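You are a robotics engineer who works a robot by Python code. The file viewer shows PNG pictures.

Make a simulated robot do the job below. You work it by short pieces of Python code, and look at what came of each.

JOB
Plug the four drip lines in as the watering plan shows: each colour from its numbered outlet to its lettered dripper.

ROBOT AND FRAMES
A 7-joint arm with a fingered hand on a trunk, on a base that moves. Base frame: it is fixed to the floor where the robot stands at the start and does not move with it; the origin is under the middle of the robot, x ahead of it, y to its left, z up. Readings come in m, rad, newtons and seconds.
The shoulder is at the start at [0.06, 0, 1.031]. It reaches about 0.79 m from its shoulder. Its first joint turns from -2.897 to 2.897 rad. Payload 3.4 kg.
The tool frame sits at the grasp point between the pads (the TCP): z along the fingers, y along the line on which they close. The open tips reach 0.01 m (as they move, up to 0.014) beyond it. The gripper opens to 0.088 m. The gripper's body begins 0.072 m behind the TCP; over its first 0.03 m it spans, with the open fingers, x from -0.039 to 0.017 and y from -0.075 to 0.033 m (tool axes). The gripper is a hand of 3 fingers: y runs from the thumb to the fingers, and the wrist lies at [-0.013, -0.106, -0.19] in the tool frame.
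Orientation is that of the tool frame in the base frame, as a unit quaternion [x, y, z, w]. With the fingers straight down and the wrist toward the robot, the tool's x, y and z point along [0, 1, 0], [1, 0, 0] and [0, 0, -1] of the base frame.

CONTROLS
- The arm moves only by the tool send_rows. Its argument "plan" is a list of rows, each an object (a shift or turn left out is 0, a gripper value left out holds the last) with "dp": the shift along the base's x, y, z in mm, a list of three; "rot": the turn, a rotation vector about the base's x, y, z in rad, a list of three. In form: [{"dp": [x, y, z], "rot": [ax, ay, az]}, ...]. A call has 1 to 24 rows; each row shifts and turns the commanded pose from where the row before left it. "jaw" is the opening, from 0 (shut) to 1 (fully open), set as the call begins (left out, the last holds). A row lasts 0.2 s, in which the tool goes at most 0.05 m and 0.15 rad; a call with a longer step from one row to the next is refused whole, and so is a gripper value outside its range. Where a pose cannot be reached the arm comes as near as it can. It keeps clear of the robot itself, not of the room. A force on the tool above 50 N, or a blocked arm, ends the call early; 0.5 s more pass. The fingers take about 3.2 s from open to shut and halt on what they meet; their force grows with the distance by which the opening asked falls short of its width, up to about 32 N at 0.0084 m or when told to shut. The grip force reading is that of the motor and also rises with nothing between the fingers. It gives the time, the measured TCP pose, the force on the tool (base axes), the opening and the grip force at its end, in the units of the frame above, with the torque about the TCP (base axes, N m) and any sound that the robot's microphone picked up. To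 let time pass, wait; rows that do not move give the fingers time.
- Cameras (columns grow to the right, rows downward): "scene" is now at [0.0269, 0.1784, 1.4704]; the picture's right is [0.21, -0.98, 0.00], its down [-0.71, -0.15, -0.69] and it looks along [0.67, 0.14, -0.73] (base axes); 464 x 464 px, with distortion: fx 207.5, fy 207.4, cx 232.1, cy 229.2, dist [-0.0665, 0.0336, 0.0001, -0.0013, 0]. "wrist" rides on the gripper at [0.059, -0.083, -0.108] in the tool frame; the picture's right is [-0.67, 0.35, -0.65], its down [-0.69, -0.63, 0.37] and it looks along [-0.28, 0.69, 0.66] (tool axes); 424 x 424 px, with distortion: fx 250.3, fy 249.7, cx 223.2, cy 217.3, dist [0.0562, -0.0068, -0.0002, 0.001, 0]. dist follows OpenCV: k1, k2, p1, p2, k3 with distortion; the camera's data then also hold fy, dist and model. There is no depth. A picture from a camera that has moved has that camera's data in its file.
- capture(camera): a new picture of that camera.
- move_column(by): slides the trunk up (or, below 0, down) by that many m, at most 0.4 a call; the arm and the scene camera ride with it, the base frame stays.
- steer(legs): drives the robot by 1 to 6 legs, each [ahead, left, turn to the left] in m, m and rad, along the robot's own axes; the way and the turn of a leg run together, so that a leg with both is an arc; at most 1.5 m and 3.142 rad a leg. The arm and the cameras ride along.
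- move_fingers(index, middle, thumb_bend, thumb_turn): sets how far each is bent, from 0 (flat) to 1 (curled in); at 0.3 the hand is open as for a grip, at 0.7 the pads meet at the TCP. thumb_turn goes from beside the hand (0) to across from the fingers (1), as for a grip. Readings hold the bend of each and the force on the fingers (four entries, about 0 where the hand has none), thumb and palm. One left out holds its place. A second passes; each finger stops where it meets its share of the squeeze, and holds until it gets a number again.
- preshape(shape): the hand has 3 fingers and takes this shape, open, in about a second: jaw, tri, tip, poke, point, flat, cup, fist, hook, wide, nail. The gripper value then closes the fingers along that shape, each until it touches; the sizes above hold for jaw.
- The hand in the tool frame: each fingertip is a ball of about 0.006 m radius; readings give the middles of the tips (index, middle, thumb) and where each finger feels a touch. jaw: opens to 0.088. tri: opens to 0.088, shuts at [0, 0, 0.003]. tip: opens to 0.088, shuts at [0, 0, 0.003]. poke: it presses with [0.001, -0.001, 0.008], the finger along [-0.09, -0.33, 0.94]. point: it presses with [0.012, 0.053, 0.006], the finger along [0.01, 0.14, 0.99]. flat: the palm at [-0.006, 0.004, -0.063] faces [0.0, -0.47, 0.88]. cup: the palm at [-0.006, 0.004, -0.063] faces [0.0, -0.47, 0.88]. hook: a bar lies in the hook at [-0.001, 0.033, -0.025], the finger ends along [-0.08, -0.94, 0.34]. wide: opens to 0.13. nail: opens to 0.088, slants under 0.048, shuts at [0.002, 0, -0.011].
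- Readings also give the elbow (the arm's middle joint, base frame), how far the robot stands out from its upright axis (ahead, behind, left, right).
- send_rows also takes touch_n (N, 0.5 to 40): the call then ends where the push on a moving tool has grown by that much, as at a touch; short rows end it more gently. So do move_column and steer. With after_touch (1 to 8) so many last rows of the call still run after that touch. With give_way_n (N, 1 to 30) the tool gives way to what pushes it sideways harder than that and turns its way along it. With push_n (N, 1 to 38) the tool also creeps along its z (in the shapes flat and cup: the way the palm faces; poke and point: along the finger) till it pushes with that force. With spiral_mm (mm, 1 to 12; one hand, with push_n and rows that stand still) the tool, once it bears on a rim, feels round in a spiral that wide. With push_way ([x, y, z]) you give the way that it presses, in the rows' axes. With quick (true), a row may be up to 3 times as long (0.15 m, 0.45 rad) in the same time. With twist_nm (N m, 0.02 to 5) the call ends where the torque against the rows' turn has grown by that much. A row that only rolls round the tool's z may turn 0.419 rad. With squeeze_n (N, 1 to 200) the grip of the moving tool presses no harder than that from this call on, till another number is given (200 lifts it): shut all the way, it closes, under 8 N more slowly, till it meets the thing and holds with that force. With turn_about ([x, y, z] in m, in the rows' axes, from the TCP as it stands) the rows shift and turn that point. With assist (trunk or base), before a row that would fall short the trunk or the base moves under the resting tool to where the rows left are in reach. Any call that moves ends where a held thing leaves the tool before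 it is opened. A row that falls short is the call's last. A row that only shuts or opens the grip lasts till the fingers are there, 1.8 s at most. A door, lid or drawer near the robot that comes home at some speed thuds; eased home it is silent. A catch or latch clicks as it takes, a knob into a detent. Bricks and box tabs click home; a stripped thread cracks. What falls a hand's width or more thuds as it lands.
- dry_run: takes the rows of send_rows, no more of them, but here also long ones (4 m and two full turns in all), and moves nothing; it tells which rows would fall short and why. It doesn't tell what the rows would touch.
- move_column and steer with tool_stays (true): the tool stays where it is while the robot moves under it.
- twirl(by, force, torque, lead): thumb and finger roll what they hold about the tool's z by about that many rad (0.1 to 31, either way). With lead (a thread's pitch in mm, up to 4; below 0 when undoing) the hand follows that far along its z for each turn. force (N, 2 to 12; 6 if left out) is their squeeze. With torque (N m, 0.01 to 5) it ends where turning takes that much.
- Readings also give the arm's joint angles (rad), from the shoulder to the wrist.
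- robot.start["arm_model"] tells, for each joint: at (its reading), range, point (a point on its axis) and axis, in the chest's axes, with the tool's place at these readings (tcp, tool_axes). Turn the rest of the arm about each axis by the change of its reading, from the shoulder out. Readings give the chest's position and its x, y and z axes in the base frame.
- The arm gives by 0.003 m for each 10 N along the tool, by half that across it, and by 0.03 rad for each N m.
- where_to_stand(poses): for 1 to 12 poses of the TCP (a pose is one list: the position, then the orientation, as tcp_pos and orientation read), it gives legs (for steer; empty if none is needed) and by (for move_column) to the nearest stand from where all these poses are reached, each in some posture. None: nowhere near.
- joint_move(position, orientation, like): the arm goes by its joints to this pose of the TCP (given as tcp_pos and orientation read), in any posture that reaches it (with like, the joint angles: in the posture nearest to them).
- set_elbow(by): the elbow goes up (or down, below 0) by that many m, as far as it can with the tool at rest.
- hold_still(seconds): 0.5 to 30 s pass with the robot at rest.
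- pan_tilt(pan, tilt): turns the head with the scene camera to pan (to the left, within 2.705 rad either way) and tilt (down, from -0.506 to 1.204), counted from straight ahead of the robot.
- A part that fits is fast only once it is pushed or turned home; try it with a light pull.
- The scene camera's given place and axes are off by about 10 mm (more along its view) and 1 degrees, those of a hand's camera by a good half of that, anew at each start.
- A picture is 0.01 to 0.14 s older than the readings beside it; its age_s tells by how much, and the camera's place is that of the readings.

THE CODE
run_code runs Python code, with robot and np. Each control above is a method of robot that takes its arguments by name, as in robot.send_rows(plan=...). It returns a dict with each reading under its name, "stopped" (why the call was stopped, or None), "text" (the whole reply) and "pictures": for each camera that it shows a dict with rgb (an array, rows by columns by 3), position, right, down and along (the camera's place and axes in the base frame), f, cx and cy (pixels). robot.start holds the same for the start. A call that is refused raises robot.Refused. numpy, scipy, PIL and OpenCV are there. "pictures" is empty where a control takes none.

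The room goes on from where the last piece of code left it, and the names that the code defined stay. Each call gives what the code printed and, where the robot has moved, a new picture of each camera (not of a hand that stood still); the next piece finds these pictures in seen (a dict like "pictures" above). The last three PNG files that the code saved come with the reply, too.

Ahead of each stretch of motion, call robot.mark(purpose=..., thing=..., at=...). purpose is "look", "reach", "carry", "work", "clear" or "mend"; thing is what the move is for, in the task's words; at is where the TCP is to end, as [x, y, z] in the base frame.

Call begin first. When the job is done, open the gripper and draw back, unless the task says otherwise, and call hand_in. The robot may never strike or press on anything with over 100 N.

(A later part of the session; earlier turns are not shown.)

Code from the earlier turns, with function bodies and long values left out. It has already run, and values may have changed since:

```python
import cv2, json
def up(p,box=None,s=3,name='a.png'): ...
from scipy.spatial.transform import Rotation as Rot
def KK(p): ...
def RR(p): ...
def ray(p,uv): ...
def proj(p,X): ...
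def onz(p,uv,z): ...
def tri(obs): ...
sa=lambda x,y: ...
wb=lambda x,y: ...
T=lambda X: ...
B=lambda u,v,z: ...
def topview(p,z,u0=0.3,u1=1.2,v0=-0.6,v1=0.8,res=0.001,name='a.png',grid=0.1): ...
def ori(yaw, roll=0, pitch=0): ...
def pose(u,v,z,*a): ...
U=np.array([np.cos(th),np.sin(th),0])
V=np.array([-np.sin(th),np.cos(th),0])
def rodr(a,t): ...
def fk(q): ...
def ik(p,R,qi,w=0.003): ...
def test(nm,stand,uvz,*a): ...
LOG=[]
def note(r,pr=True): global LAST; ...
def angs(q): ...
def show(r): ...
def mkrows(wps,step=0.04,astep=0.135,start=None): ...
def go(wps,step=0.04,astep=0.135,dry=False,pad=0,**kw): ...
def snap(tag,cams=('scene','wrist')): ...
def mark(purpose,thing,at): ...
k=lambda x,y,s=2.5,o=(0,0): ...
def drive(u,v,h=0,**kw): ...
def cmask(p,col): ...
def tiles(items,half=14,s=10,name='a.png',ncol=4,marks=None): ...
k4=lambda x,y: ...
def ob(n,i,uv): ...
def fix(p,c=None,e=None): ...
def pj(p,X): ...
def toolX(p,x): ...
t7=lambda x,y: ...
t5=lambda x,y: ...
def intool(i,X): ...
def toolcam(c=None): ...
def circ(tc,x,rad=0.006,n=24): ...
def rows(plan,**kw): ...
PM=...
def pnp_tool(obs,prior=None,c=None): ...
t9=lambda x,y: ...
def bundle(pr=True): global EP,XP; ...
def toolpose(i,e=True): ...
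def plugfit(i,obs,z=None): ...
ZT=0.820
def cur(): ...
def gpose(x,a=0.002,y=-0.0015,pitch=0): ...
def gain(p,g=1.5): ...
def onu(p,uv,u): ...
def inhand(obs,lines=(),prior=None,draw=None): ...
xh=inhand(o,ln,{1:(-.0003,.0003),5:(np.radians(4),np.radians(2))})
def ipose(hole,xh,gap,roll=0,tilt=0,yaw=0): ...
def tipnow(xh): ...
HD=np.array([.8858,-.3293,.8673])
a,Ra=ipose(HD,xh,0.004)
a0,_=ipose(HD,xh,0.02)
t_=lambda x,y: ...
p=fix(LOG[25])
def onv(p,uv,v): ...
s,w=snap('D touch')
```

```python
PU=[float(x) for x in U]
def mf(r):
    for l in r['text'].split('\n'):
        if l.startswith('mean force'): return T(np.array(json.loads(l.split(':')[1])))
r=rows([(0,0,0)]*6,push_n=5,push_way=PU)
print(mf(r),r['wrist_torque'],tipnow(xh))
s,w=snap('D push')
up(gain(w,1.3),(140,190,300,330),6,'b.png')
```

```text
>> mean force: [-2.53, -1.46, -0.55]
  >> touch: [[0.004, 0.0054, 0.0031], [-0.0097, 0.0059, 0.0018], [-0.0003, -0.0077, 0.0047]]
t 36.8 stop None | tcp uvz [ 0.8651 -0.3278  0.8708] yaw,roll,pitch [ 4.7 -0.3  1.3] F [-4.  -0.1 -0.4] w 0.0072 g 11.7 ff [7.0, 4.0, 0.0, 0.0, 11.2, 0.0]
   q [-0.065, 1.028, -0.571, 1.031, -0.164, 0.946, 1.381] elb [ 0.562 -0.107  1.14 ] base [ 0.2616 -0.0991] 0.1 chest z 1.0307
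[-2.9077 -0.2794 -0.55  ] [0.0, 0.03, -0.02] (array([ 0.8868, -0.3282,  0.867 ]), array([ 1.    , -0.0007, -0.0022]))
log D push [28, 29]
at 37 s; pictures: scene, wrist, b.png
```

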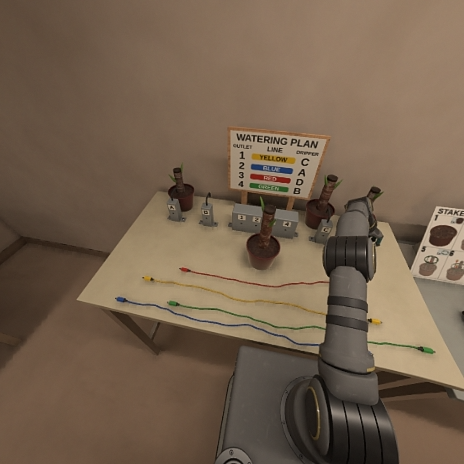

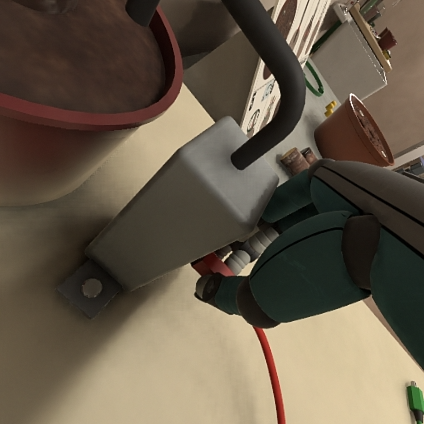

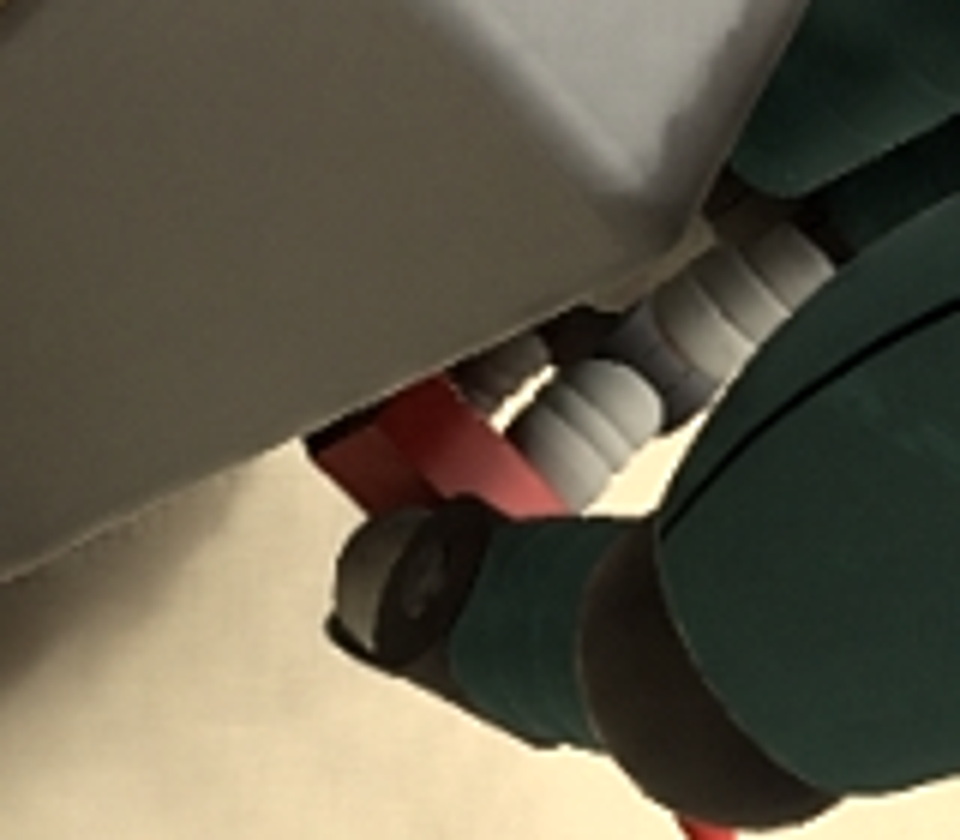

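```python
t_=lambda x,y:k(x,y,6,(140,190))
for i,e in ((27,[(150,499),(500,323)]),(29,[(150,510),(500,339)])):
    p=fix(LOG[i]); tp,R=toolpose(i); Rh=Rot.from_euler('xyz',xh[3:])
    print([T(onv(p,t_(*c),-.3118)) for c in e],T(tp+R.apply(Rh.apply(PM['t'])+xh[:3])))
print(T(onz(fix(LOG[25]),(81,279.6),ZT+.006)),T(onz(fix(LOG[29]),(92,288),ZT+.006)))
tiles([(gain(LOG[25],1.8),(100,275)),(gain(LOG[29],1.8),(110,283))],half=50,s=6,ncol=2)
```

```text
[array([ 0.8832, -0.3118,  0.8574]), array([ 0.8834, -0.3118,  0.9046])] [ 0.8861 -0.3277  0.867 ]
[array([ 0.8832, -0.3118,  0.857 ]), array([ 0.8834, -0.3118,  0.9042])] [ 0.8868 -0.3282  0.867 ]
[ 0.9024 -0.2956  0.826 ] [ 0.9021 -0.295   0.826 ]
at 37 s; pictures: a.png
```

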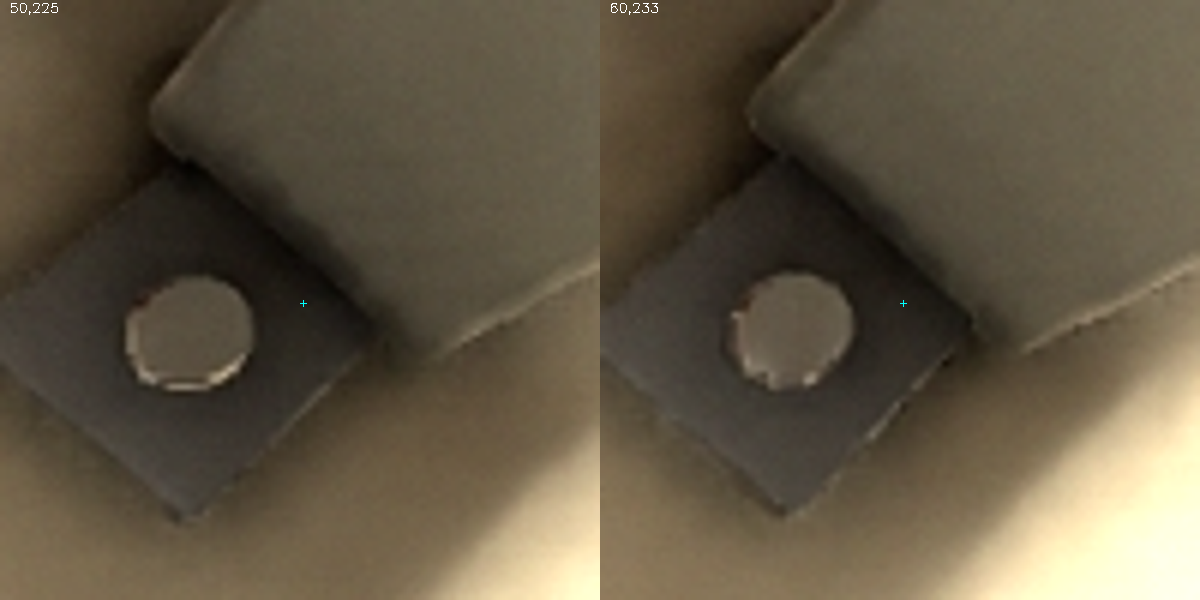

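```python
r=rows([(0,0,0)]*8,push_n=10,push_way=PU,jaw=0,squeeze_n=17)
print(mf(r),r['wrist_torque'],tipnow(xh))
s,w=snap('D push')
up(gain(w,1.3),(140,190,300,330),6,'b.png')
```

```text
>> mean force: [-6.66, -3.14, -0.63]
  >> touch: [[0.0042, 0.0062, 0.0032], [-0.0087, 0.0056, 0.0026], [-0.001, -0.0081, 0.0035]]
t 38.6 stop None | tcp uvz [ 0.8668 -0.3291  0.8705] yaw,roll,pitch [ 4.7 -0.3  1.2] F [-9.4  0.1 -0.8] w 0.0064 g 17.0 ff [9.5, 5.7, 0.0, 0.0, 16.4, 0.0]
   q [-0.056, 1.04, -0.567, 1.007, -0.162, 0.958, 1.377] elb [ 0.563 -0.109  1.14 ] base [ 0.2616 -0.0991] 0.1 chest z 1.0325
[-7.3625 -0.0954 -0.63  ] [-0.02, 0.02, 0.02] (array([ 0.8878, -0.3292,  0.868 ]), array([ 1.    , -0.0033, -0.0043]))
log D push [30, 31]
at 39 s; pictures: scene, wrist, b.png
```

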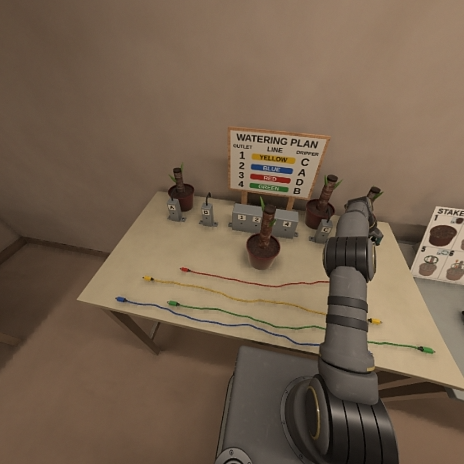

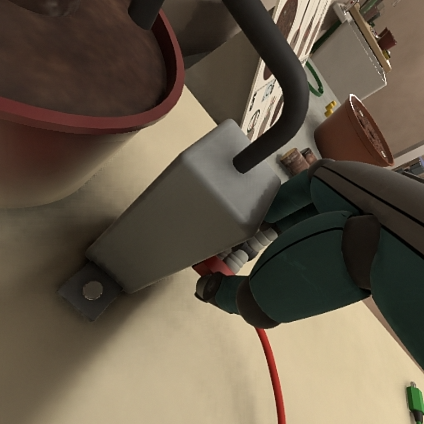

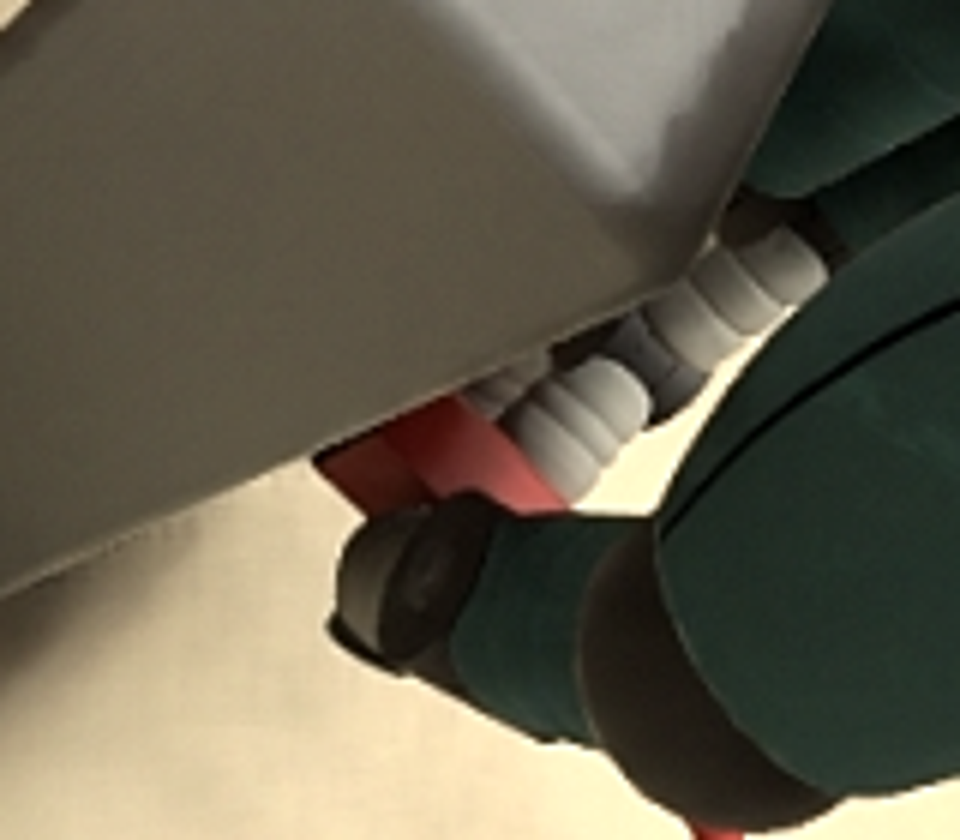

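```python
r=rows([(0,0,0)]*9,push_n=17,push_way=PU,jaw=0,squeeze_n=22)
print(mf(r),r['wrist_torque'],tipnow(xh))
s,w=snap('D push')
up(gain(w,1.3),(140,190,300,330),6,'b.png')
```

```text
>> mean force: [-12.8, -6.11, -0.99]
  >> touch: [[0.0043, 0.0048, 0.0021], [-0.0094, 0.0056, 0.002], [-0.0009, -0.0083, 0.0026]]
t 40.6 stop None | tcp uvz [ 0.8675 -0.3286  0.8715] yaw,roll,pitch [ 4.6 -0.3  1.1] F [-16.6   0.5  -0.7] w 0.0058 g 21.4 ff [11.8, 7.4, 0.0, 0.0, 21.7, 0.1]
   q [-0.047, 1.054, -0.565, 0.979, -0.159, 0.972, 1.372] elb [ 0.564 -0.11   1.137] base [ 0.2615 -0.099 ] 0.1 chest z 1.0305
[-14.1813  -0.2518  -0.99  ] [0.02, 0.08, -0.01] (array([ 0.8886, -0.3289,  0.8679]), array([ 1.    , -0.0028, -0.0066]))
log D push [32, 33]
at 41 s; pictures: scene, wrist, b.png
```

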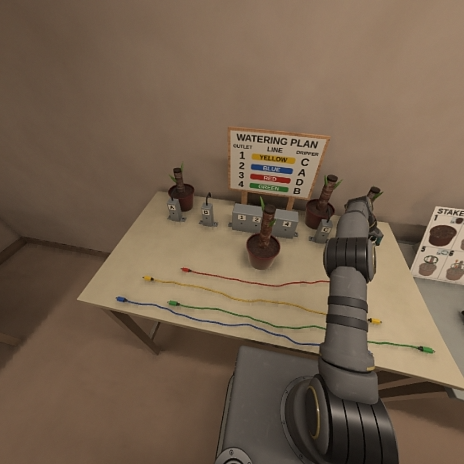

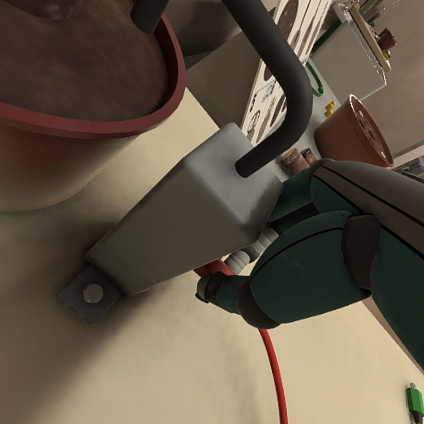

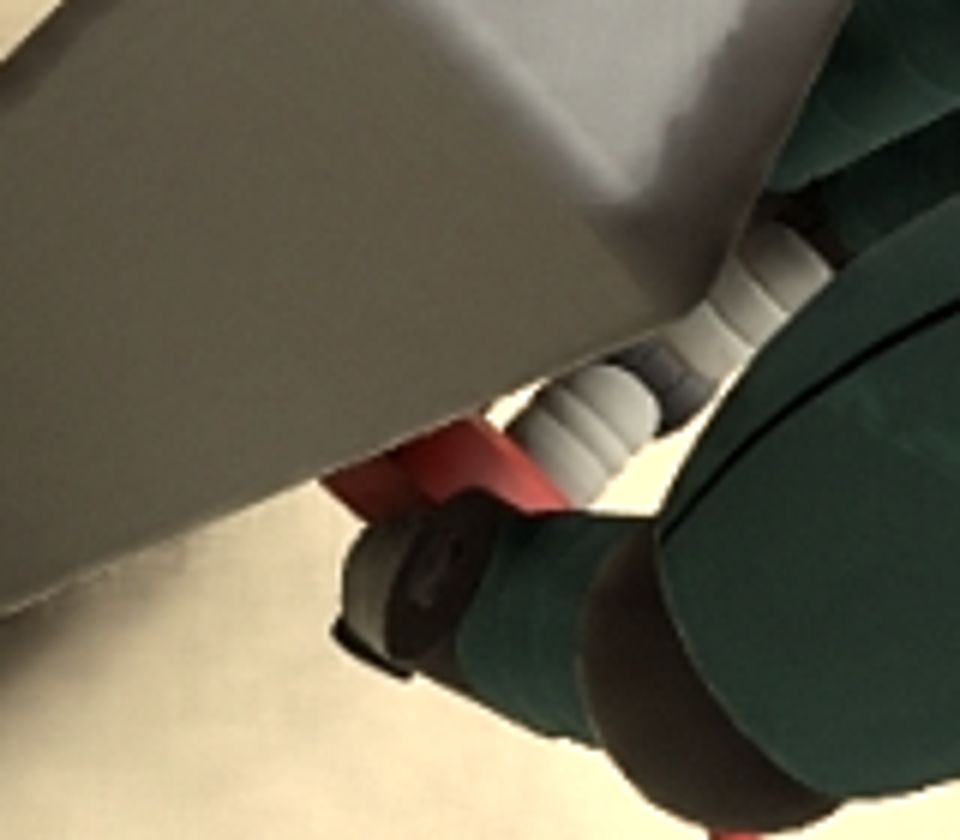

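```python
r=rows([(-1.5,0,0),(-1.5,0,0),(-1,0,0)])
print(tipnow(xh))
r=rows([(0,0,0)]*6,push_n=14,push_way=PU,spiral_mm=4)
print(mf(r),r['wrist_torque'],tipnow(xh))
s,w=snap('D spiral')
up(gain(w,1.3),(140,190,300,330),6,'b.png')
```

```text
>> touch: [[0.006, 0.0054, 0.0026], [-0.0089, 0.005, 0.0015], [0.0009, -0.0077, 0.0025]]
t 41.4 stop None | tcp uvz [ 0.8672 -0.3272  0.87  ] yaw,roll,pitch [ 4.6 -0.2  1.2] F [-12.2   1.3  -1.2] w 0.0062 g 22.2 ff [13.1, 6.4, 0.0, 0.0, 22.0, 0.1]
   q [-0.052, 1.047, -0.565, 0.997, -0.161, 0.967, 1.377] elb [ 0.562 -0.108  1.138] base [ 0.2616 -0.0991] 0.1 chest z 1.0305
(array([ 0.8882, -0.3286,  0.867 ]), array([ 1.    , -0.0061, -0.0067]))
  >> mean force: [-6.62, -1.58, 0.26]
  >> touch: [[0.0053, 0.0058, 0.0029], [-0.0078, 0.0047, 0.0036], [0.0, -0.0082, 0.0036]]
  >> the tool went since the first touch: [0.0008, 0.0017, -0.0003]
t 58.1 stop None | tcp uvz [ 0.8684 -0.3266  0.8704] yaw,roll,pitch [3.  0.2 2.1] F [-10.8  -0.8   1. ] w 0.005 g 21.3 ff [13.2, 7.7, 0.0, 0.1, 21.2, 0.0]
   q [-0.056, 1.052, -0.571, 0.986, -0.15, 0.976, 1.401] elb [ 0.562 -0.109  1.135] base [ 0.2616 -0.0991] 0.1 chest z 1.0305
[-6.6792  1.3075  0.26  ] [-0.05, 0.0, 0.01] (array([ 0.8893, -0.328 ,  0.8673]), array([ 0.9995, -0.0301,  0.0058]))
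log D spiral [34, 35]
at 58 s; pictures: scene, wrist, b.png
```

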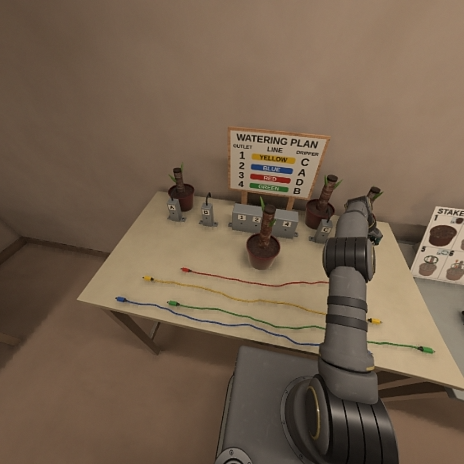

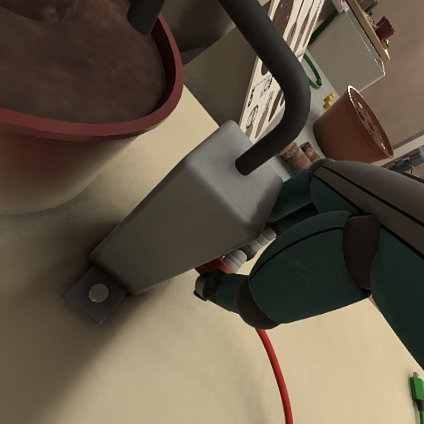

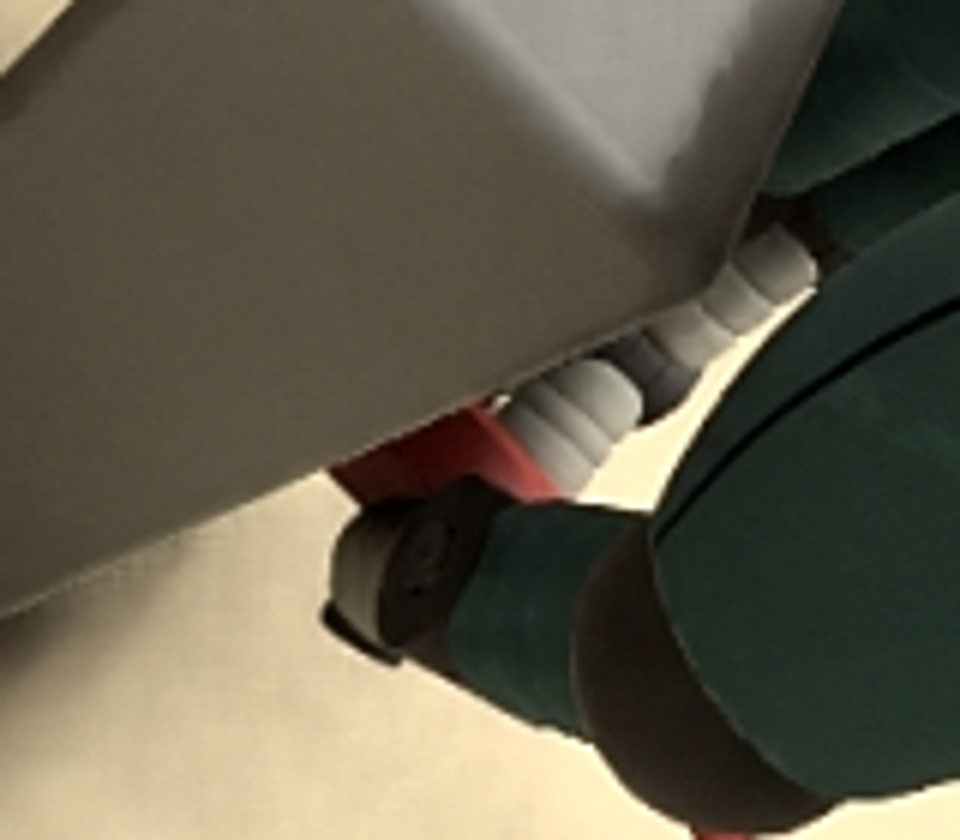

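```python
for i in range(5):
    r=rows([(-1,0,0),(-1,0,0),(-1,0,0)]); F=T(np.array(r['contact_force'])); tp=tipnow(xh)[0]; print('   tip',tp)
    if F[0]>2.5 or tp[0]<0.883: break
s,w=snap('D pull')
up(gain(w,1.3),(140,190,300,330),6,'b.png')
```

```text
>> touch: [[0.0054, 0.0058, 0.0029], [-0.009, 0.0049, 0.0033], [0.0017, -0.0084, 0.0028]]
t 59.0 stop None | tcp uvz [ 0.8669 -0.3257  0.8701] yaw,roll,pitch [ 3.  -0.1  1.9] F [-7.2 -0.2  0. ] w 0.005 g 21.9 ff [13.9, 6.5, 0.0, 0.0, 20.9, 0.0]
   q [-0.058, 1.049, -0.572, 0.995, -0.152, 0.976, 1.401] elb [ 0.566 -0.107  1.138] base [ 0.2616 -0.0991] 0.1 chest z 1.0316
   tip [ 0.8889 -0.3269  0.8668]
  >> touch: [[0.0011, 0.0065, 0.0037], [-0.0092, 0.004, 0.0025], [0.0009, -0.008, 0.0025]]
t 60.0 stop None | tcp uvz [ 0.8681 -0.3241  0.8707] yaw,roll,pitch [ 3.4 -0.   2. ] F [0.1 1.7 1.2] w 0.0058 g 21.5 ff [13.3, 6.7, 0.0, 0.1, 21.7, 0.0]
   q [-0.065, 1.04, -0.572, 1.011, -0.154, 0.963, 1.403] elb [ 0.563 -0.104  1.141] base [ 0.2616 -0.0991] 0.1 chest z 1.0317
   tip [ 0.8904 -0.3274  0.8662]
  >> touch: [[0.0017, 0.0057, 0.0038], [-0.009, 0.0049, 0.0025], [0.002, -0.0072, 0.0028]]
t 61.0 stop None | tcp uvz [ 0.8673 -0.3245  0.8694] yaw,roll,pitch [ 3.4 -0.1  2.1] F [5.2 1.6 0.6] w 0.0058 g 22.2 ff [13.2, 7.3, 0.1, 0.0, 21.0, 0.0]
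   q [-0.073, 1.028, -0.576, 1.033, -0.155, 0.951, 1.407] elb [ 0.561 -0.106  1.14 ] base [ 0.2617 -0.0991] 0.1 chest z 1.032
   tip [ 0.8877 -0.3251  0.8667]
log D pull [36, 37]
at 61 s; pictures: scene, wrist, b.png
```

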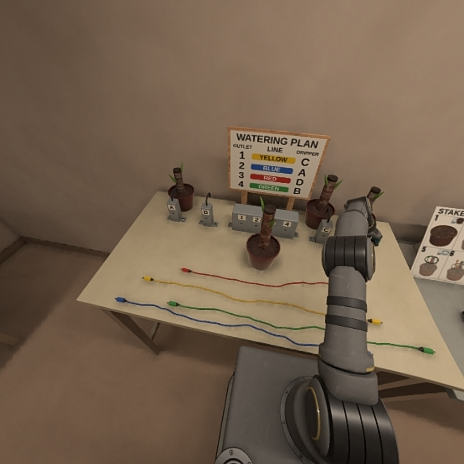

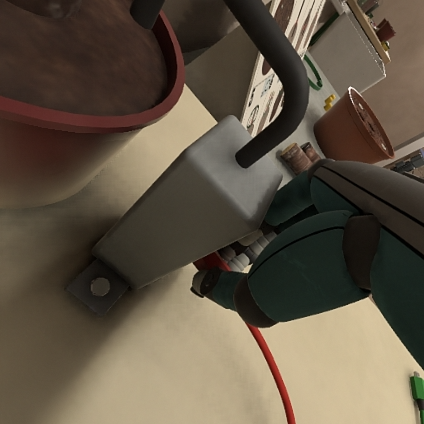

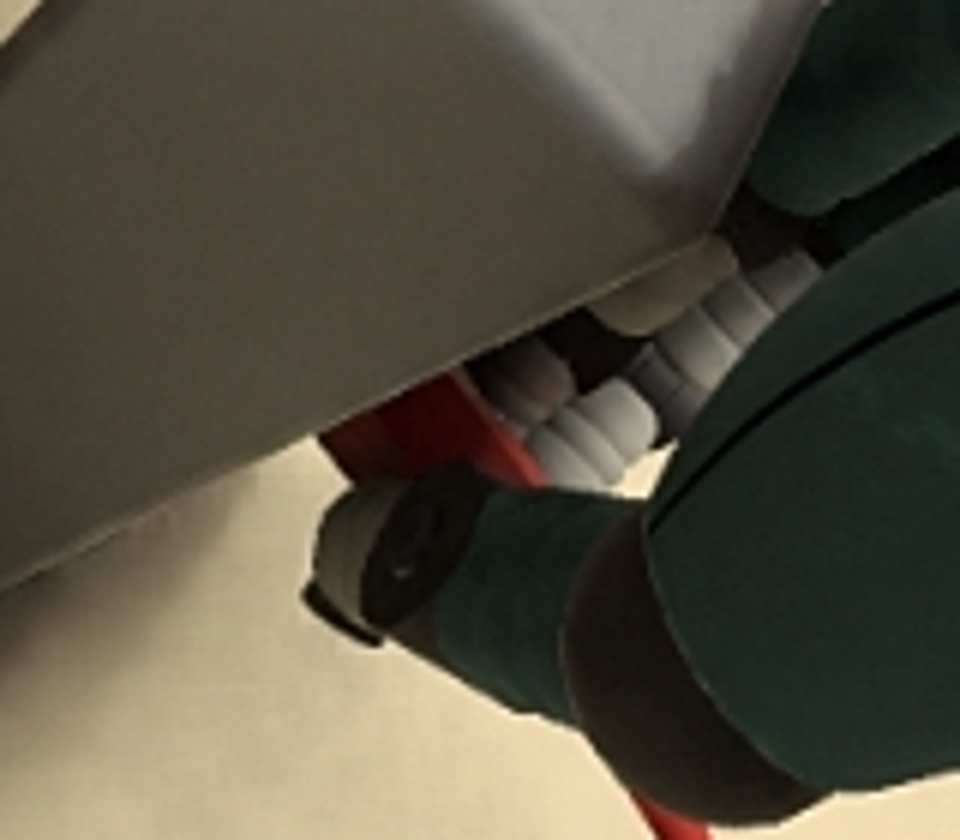

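```python
r=rows([(2,-.3,0.2),(2,0,0),(2,0,0),(2,0,0),(2,0,0),(2,0,0),(1.5,0,0),(1,0,0),(0,0,0),(0,0,0)],jaw=0,squeeze_n=26)
print(tipnow(xh),r['fingertips'])
s,w=snap('D home')
up(gain(w,1.3),(140,190,300,330),6,'b.png')
```

```text
>> mean force: [-16.66, -5.24, -0.6]
  >> touch: [[0.0044, 0.0053, 0.0027], [-0.0089, 0.0055, 0.0028], [-0.0041, -0.0073, 0.0014]]
t 63.2 stop None | tcp uvz [ 0.8717 -0.3277  0.8695] yaw,roll,pitch [2.5 0.2 1.5] F [-17.1   0.6  -0.2] w 0.0049 g 26.1 ff [14.1, 8.2, 0.0, 0.0, 24.8, 0.0]
   q [-0.037, 1.086, -0.565, 0.922, -0.143, 1.016, 1.398] elb [ 0.569 -0.111  1.13 ] base [ 0.2615 -0.099 ] 0.1 chest z 1.0308
(array([ 0.8931, -0.3291,  0.866 ]), array([ 0.9993, -0.0383,  0.0002])) [[0.005, 0.0077, 0.0028], [-0.0097, 0.0101, 0.0036], [-0.0049, -0.0112, 0.0019]]
log D home [38, 39]
at 63 s; pictures: scene, wrist, b.png
```

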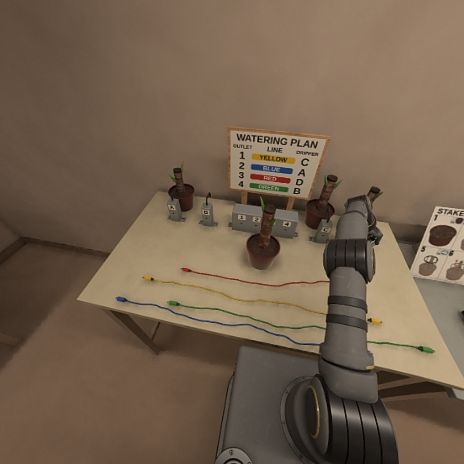

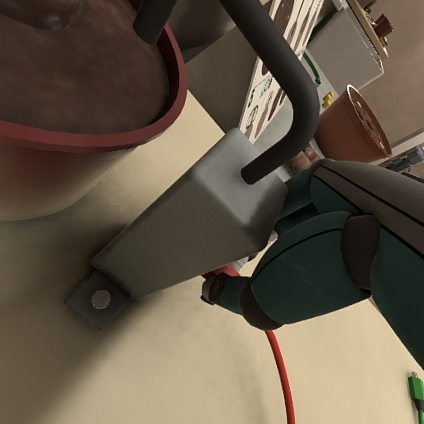

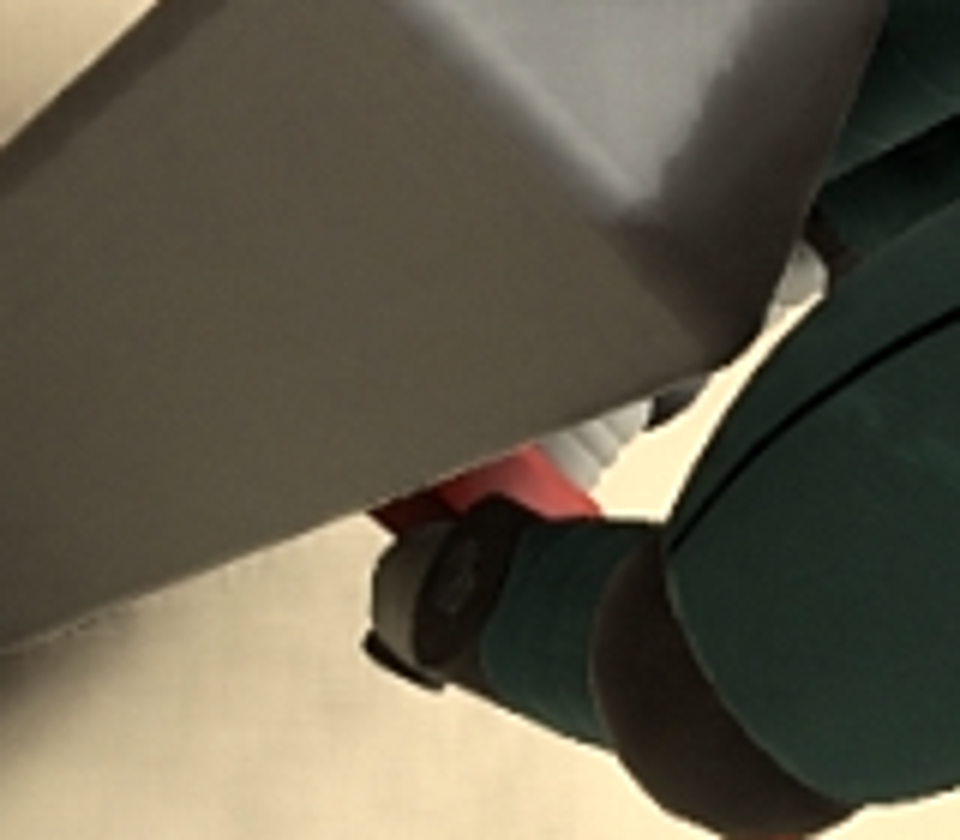

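```python
r=rows([(-3,0,0),(-3,0,0),(-2.5,0,0)])
mark('clear','red line at dripper D',B(.822,-.325,.895))
r=rows([(0,0,0)],jaw=0.34)
p,R=cur()
r=go([(p+B(-.01,0,.015),R),(B(.822,-.325,.892),ori(2))],step=0.012)
s,w=snap('D look')
up(gain(w,1.2),(0,100,240,300),5,'b.png'); up(s,(100,150,464,400),3.5,'a.png')
```

```text
>> touch: [[0.0044, 0.006, 0.003], [-0.0092, 0.0056, 0.0027], [-0.0028, -0.0064, 0.0031]]
t 64.3 stop None | tcp uvz [ 0.8695 -0.3276  0.8706] yaw,roll,pitch [2.9 0.  1.9] F [-2.1 -2.4  0.3] w 0.0051 g 26.0 ff [17.4, 8.7, 0.0, 0.0, 24.6, 0.0]
   q [-0.054, 1.054, -0.572, 0.984, -0.15, 0.979, 1.403] elb [ 0.564 -0.108  1.136] base [ 0.2618 -0.0991] 0.1 chest z 1.0313
  >> mean force: [-0.29, -1.07, 0.47]
t 65.6 stop None | tcp uvz [ 0.8708 -0.3258  0.8697] yaw,roll,pitch [ 3. -0.  2.] F [ 0.1 -0.4 -0.1] w 0.0305 g 0.0 ff [0.0, 0.0, 0.0, 0.0, 0.1, 0.0]
   q [-0.056, 1.052, -0.571, 0.986, -0.15, 0.976, 1.403] elb [ 0.564 -0.106  1.138] base [ 0.2616 -0.0991] 0.1 chest z 1.0313
  >> joints allow a turn about the tool's z of: [0.698, -2.618]
t 67.6 stop None | tcp uvz [ 0.8227 -0.3229  0.8907] yaw,roll,pitch [2.2 0.1 0.2] F [-0.6 -0.4 -0.3] w 0.031 g 0.0 ff [0.0, 0.0, 0.1, 0.0, 0.0, 0.0]
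   q [-0.159, 0.853, -0.627, 1.3, -0.199, 0.906, 1.407] elb [ 0.538 -0.088  1.182] base [ 0.2616 -0.0991] 0.1 chest z 1.0313
log D look [40, 41]
at 68 s; pictures: scene, wrist, b.png, a.png
```

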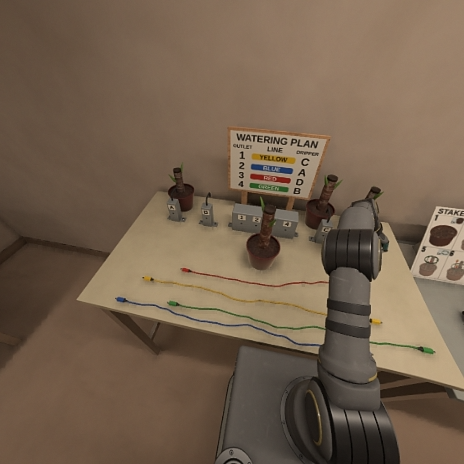

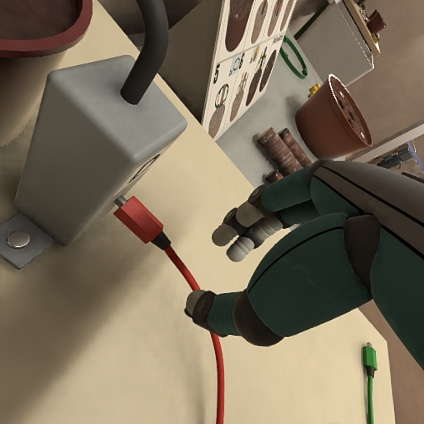

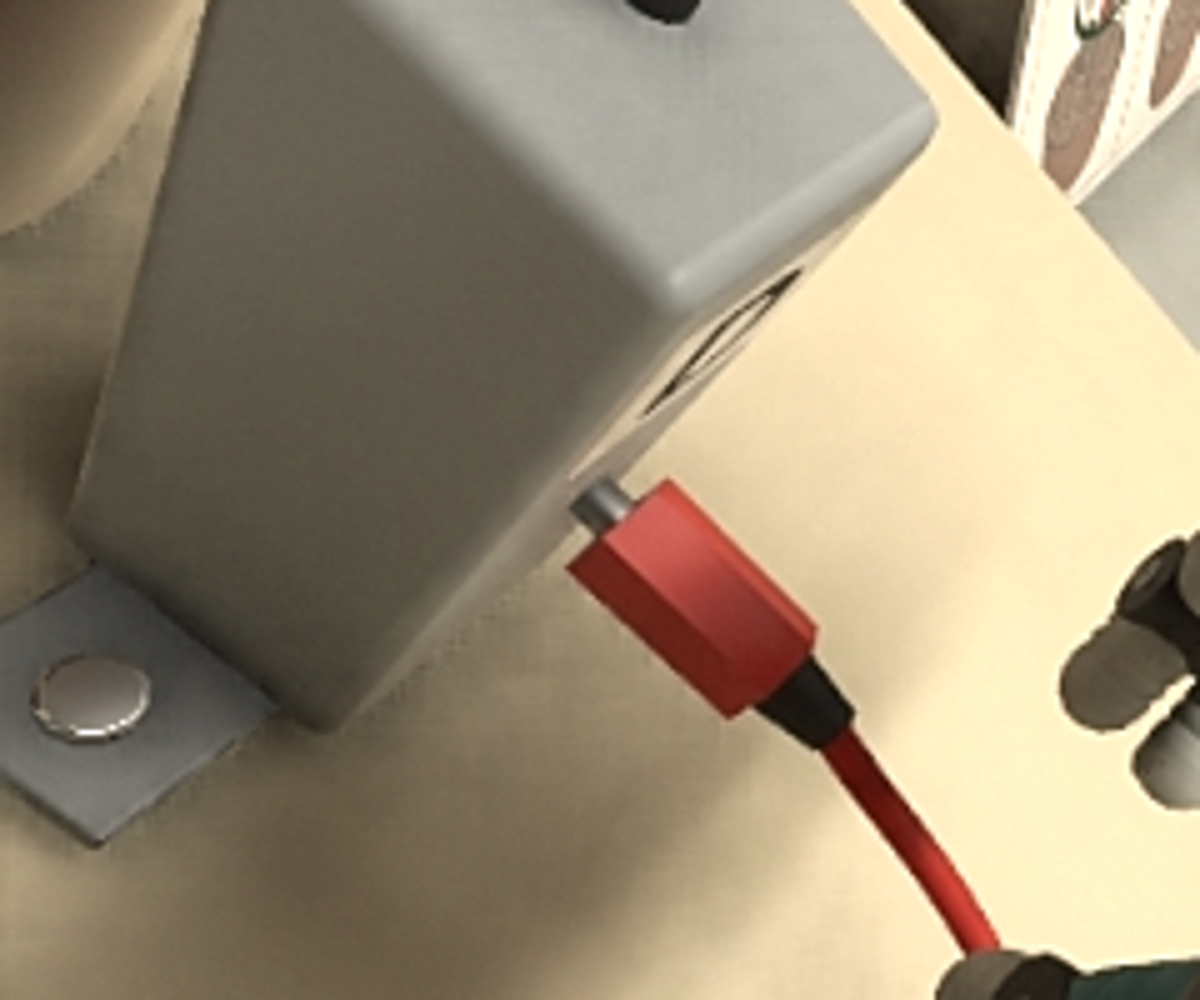

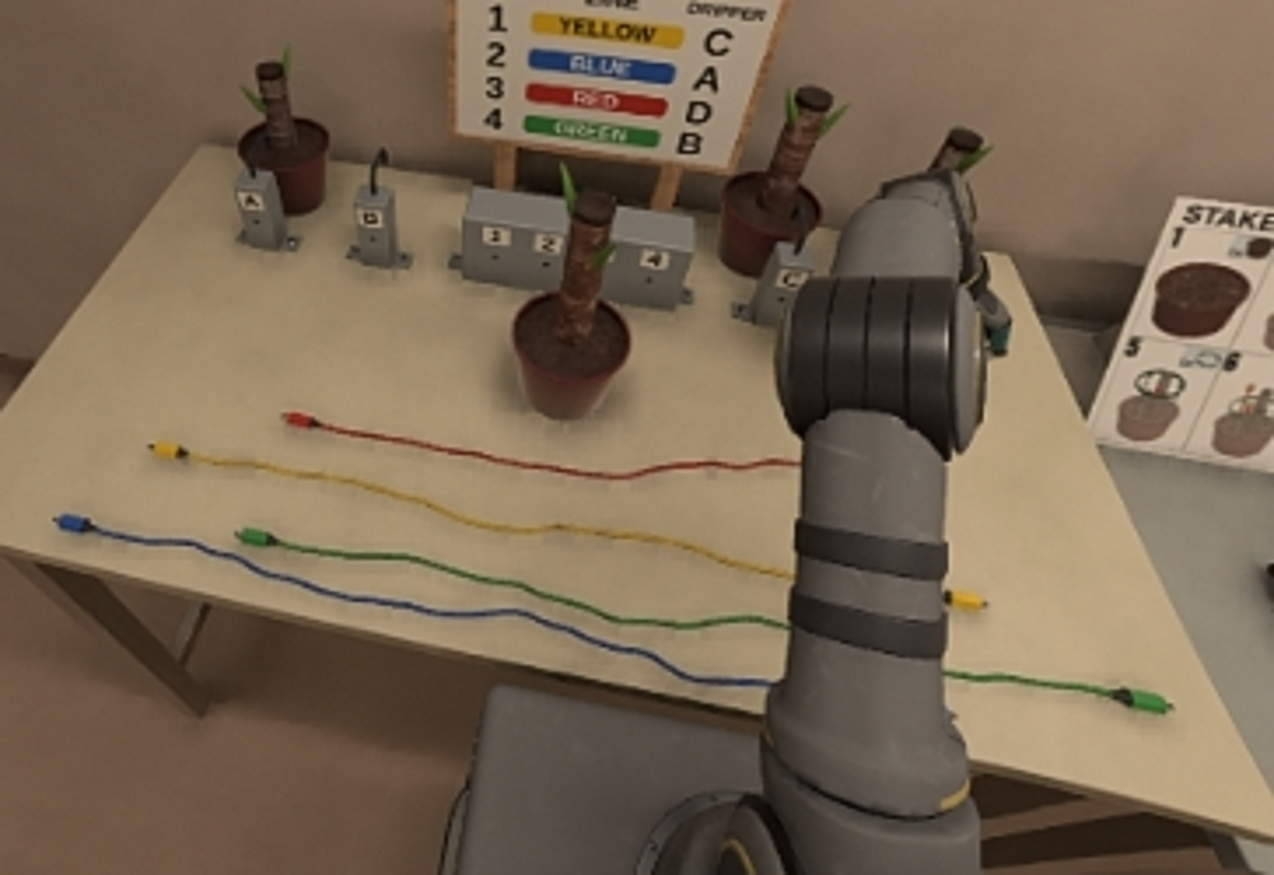

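```python
tiles([(gain(LOG[41],1.3),(138,220))],half=40,s=14,ncol=1)
t_=lambda x,y:k(x,y,5,(0,100))
o={1:t_(670,478),2:t_(604,540),3:t_(566,567),4:t_(820,630),5:t_(760,690),6:t_(729,717),'b':t_(838,733)}
p=fix(LOG[41]); print(T(p['position']))
print('pin at face',T(onv(p,t_(592,494),-.3285)),T(onz(p,t_(592,494),.867)),'body front',T(onz(p,t_(619,523),.867)),'boot end',T(onz(p,t_(838,733),.867)))
```

```text
[ 0.874  -0.2451  0.9936]
pin at face [ 0.884  -0.3285  0.8643] [ 0.8838 -0.3267  0.867 ] body front [ 0.8797 -0.3264  0.867 ] boot end [ 0.8456 -0.3259  0.867 ]
at 68 s; pictures: a.png
```

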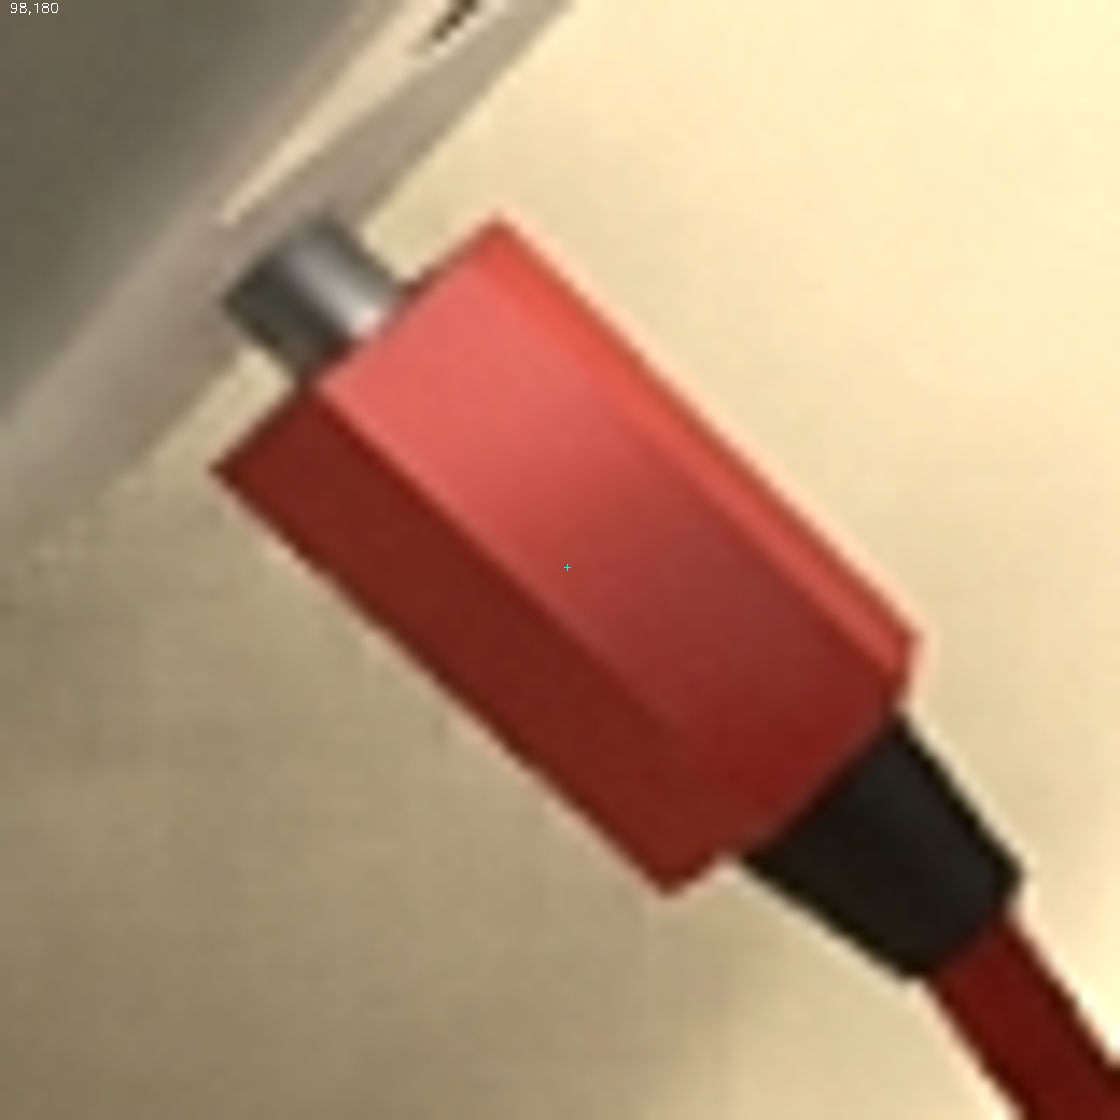

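```python
PC=np.array([.8677,-.3270,.8665]); Rp=ori(0,0,55); gp=B(PC[0]-.006,PC[1]-.0007,PC[2]+.0025)
wp=[(gp+B(-.018,0,.018),ori(0,0,45)),(gp,Rp)]
r=go(wp,step=0.008,astep=0.11,dry=True)
if 'every row' in r['text']:
    mark('reach','red plug in dripper D',gp)
    r=go(wp,step=0.008,astep=0.11)
    s,w=snap('D regrip'); print(T(cur()[0]),T(gp))
    up(gain(w,1.2),(110,150,330,350),5,'b.png')
```

```text
12 every row is in reach
fingertips at the last pose, as now bent (base frame): [[0.936, 0.041, 0.873], [0.928, 0.037, 0.862], [0.914, 0.078, 0.87]]
  >> joints allow a turn about the tool's z of: [3.142, -6.283]
t 70.3 stop None | tcp uvz [ 0.8621 -0.3306  0.8715] yaw,roll,pitch [ 0.1 -0.3 54.8] F [-0.5  0.2 -0.5] w 0.031 g 0.1 ff [0.0, 0.0, 0.1, 0.0, 0.0, 0.1]
   q [-0.475, 1.03, -0.958, 1.848, 0.105, -0.302, 2.005] elb [ 0.545 -0.02   1.151] base [ 0.2616 -0.0991] 0.1 chest z 1.0313
log D regrip [42, 43]
[ 0.8611 -0.3311  0.8711] [ 0.8617 -0.3277  0.869 ]
at 70 s; pictures: scene, wrist, b.png
```

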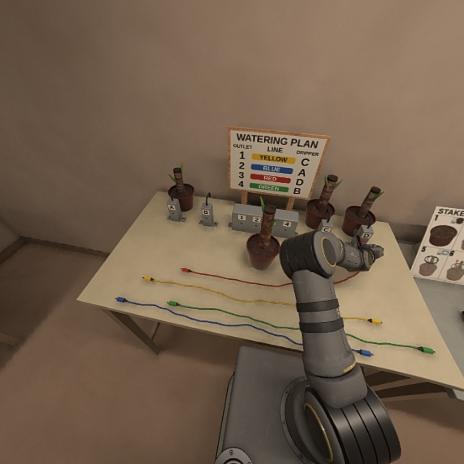

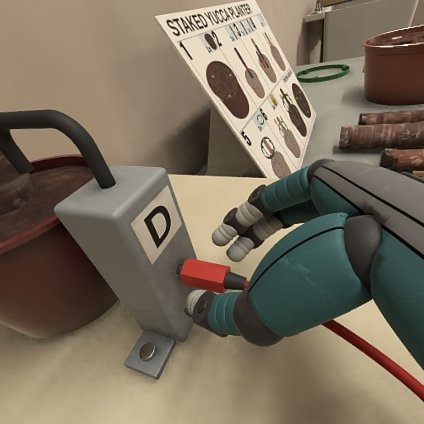

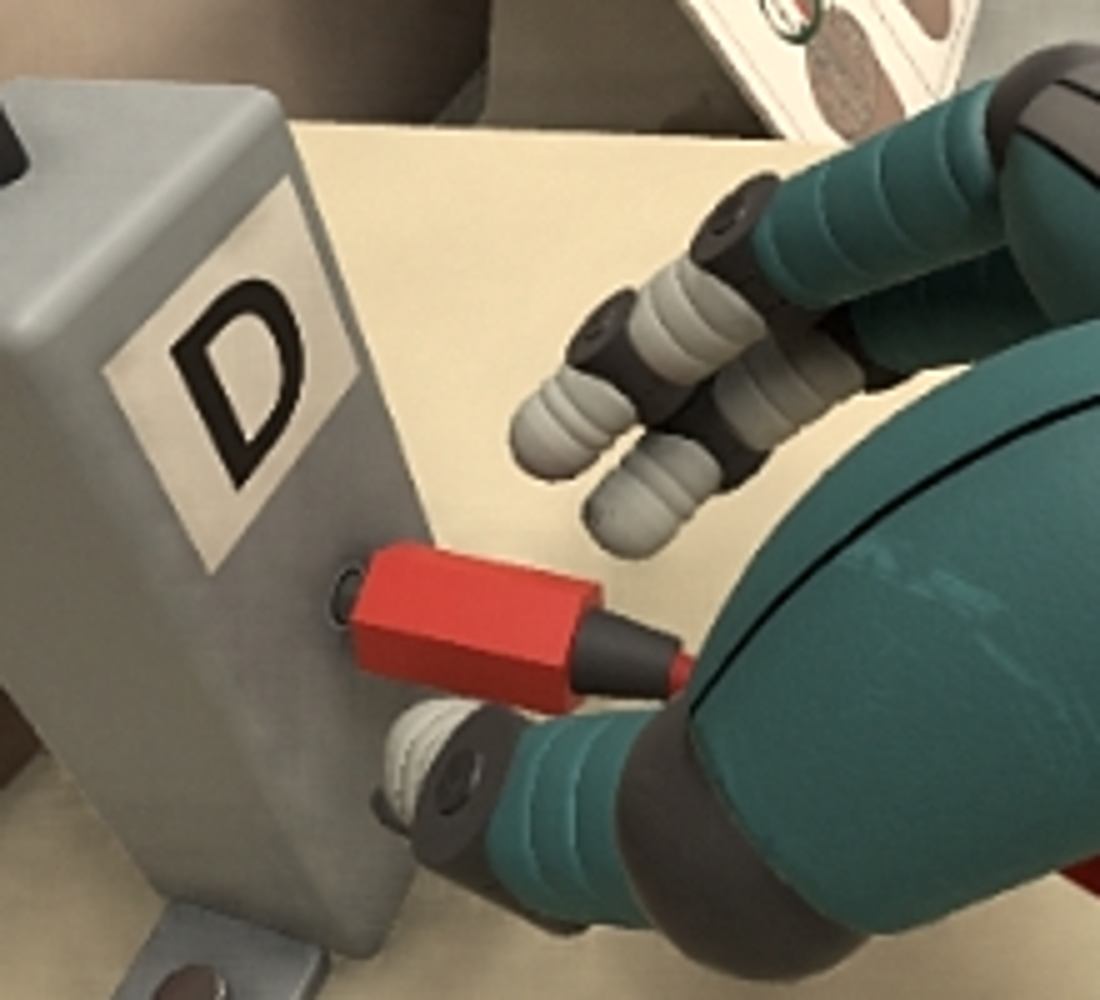

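```python
a_=lambda x,y:k(x,y,14,(98,180)); b_=lambda x,y:k(x,y,5,(110,150))
for n,(a,b) in dict(d1=((499,213),(408,541)),d2=((316,381),(351,618)),d3=((207,467),(358,668)),d4=((922,636),(598,583)),d5=((751,827),(558,668)),d6=((668,898),(563,714)),db=((967,932),(676,667))).items(): ob(n,41,a_(*a)); ob(n,43,b_(*b))
ob('Dlab_br',23,k(153,162)); ob('Dlab_tr',23,k(193,13)); ob('Dlab_br',43,b_(360,374)); ob('Dlab_tr',43,b_(287,172))
ob('Dlab_bl',43,b_(211,575)); ob('Dlab_bl',41,a_(222,224))
ob('Dscrew',41,k(91,693,5,(0,100))); ob('Dscrew',25,k(191,330,6,(50,225))); ob('Dscrew',29,k(793-600,326,6,(60,233))); ob('Dscrew',43,(146.8,351.0))
bundle(['hD','h4','h1','h2','hC','holeA','holeB','yR','d1','d2','d3','d4','d5','d6','db','Dlab_br','Dlab_tr','Dlab_bl','Dscrew'])
print(T(toolpose(43)[0]))
```

```text
0 rms 0.27 [ 0.  -0.1  0.1 -0.5  0.6  0.3] [('cFR', array([ 1. , -0.1]))]
1 rms 0.21 [-0.2 -0.2 -0.1 -0.3 -0.4 -0. ] []
2 rms 0.28 [-0.1 -0.2  0.2  0.7  0.1  0.4] []
4 rms 0.20 [ 0.1  0.3  0.1  0.1 -0.1  0. ] []
5 rms 0.31 [-0.1 -0.8  0.2  0.8 -0.1 -0.1] []
7 rms 0.34 [-0.1  0.4  0.4 -0.   0.3  0.9] [('r1', array([1.3, 0.7]))]
8 rms 0.20 [-0.1  0.1 -0.5 -0.1 -0.3 -0.5] []
9 rms 0.27 [ 0.1 -0.3 -0.6  0.3 -0.7 -1.4] []
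13 rms 0.35 [-0.5 -0.2 -0.2 -0.  -0.4 -0.2] [('y2', array([-1.1,  0.7]))]
15 rms 0.12 [ 0.1  0.4  0.1 -0.5  0.2  0.2] []
23 rms 0.37 [-0.4  0.5 -0.8 -0.8 -0.4  0.2] []
25 rms 0.04 [-0.5  0.3 -0.3 -0.2 -0.3 -0. ] []
29 rms 0.02 [-0.   0.2 -0.1 -0.1 -0.  -0.1] []
41 rms 0.25 [ 1.1 -0.9  0.5  1.2  1.1 -0.5] []
43 rms 0.30 [-0.1  0.3  0.4 -0.2  0.3  0.9] [('Dlab_bl', array([ 0.2, -1. ]))]
tool 3 [0.9322 0.2702]
tool 3 [ 0.4308 -0.0751]
{'scene': array([-0.0023,  0.0081, -0.004 ,  0.0101,  0.0148,  0.006 ]), 'wrist': array([ 0.0006, -0.0005,  0.0091, -0.0015, -0.0005, -0.0003])} [0.003  0.0028 0.0021 0.0036 0.0034 0.0025 0.0007 0.0007 0.0008 0.0025 0.0026 0.0024]
holeA [0.8876 0.4532 0.8707] [3.3 3.2 2.7]
holeB [0.8869 0.3029 0.8706] [3.3 2.6 2.7]
h1 [0.886  0.1531 0.8707] [3.3 2.1 2.7]
h2 [0.8866 0.0914 0.8706] [3.4 1.9 2.7]
hC [ 0.8882 -0.1778  0.8708] [4.7 2.2 2.7]
h4 [ 0.8843 -0.027   0.8707] [3.5 1.7 2.7]
yR [ 0.5899 -0.3207  0.8264] [0.9 0.9 0.9]
hD [ 0.8839 -0.3262  0.8708] [2.5 1.4 2.7]
d1 [ 0.8794 -0.3343  0.8717] [1.1 1.3 1.6]
d2 [ 0.8789 -0.3211  0.8744] [1.  1.2 1.6]
d3 [ 0.8794 -0.3196  0.8674] [1.  1.1 1.7]
d4 [ 0.8556 -0.3336  0.8714] [0.9 1.4 1.7]
d5 [ 0.8557 -0.3216  0.8718] [0.9 1.3 1.7]
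d6 [ 0.8555 -0.32    0.8664] [0.9 1.2 1.7]
db [ 0.8454 -0.3274  0.8678] [0.9 1.4 1.8]
Dlab_br [ 0.885  -0.3432  0.8894] [8.  4.4 7.1]
Dlab_tr [ 0.8846 -0.3424  0.9163] [7.9 4.4 4.9]
Dlab_bl [ 0.8835 -0.3117  0.8918] [1.  1.1 1.4]
Dscrew [ 0.9023 -0.2947  0.8275] [1.  0.9 2. ]
[ 0.8613 -0.3312  0.8706]
at 70 s; pictures: none, as the robot has not moved
```

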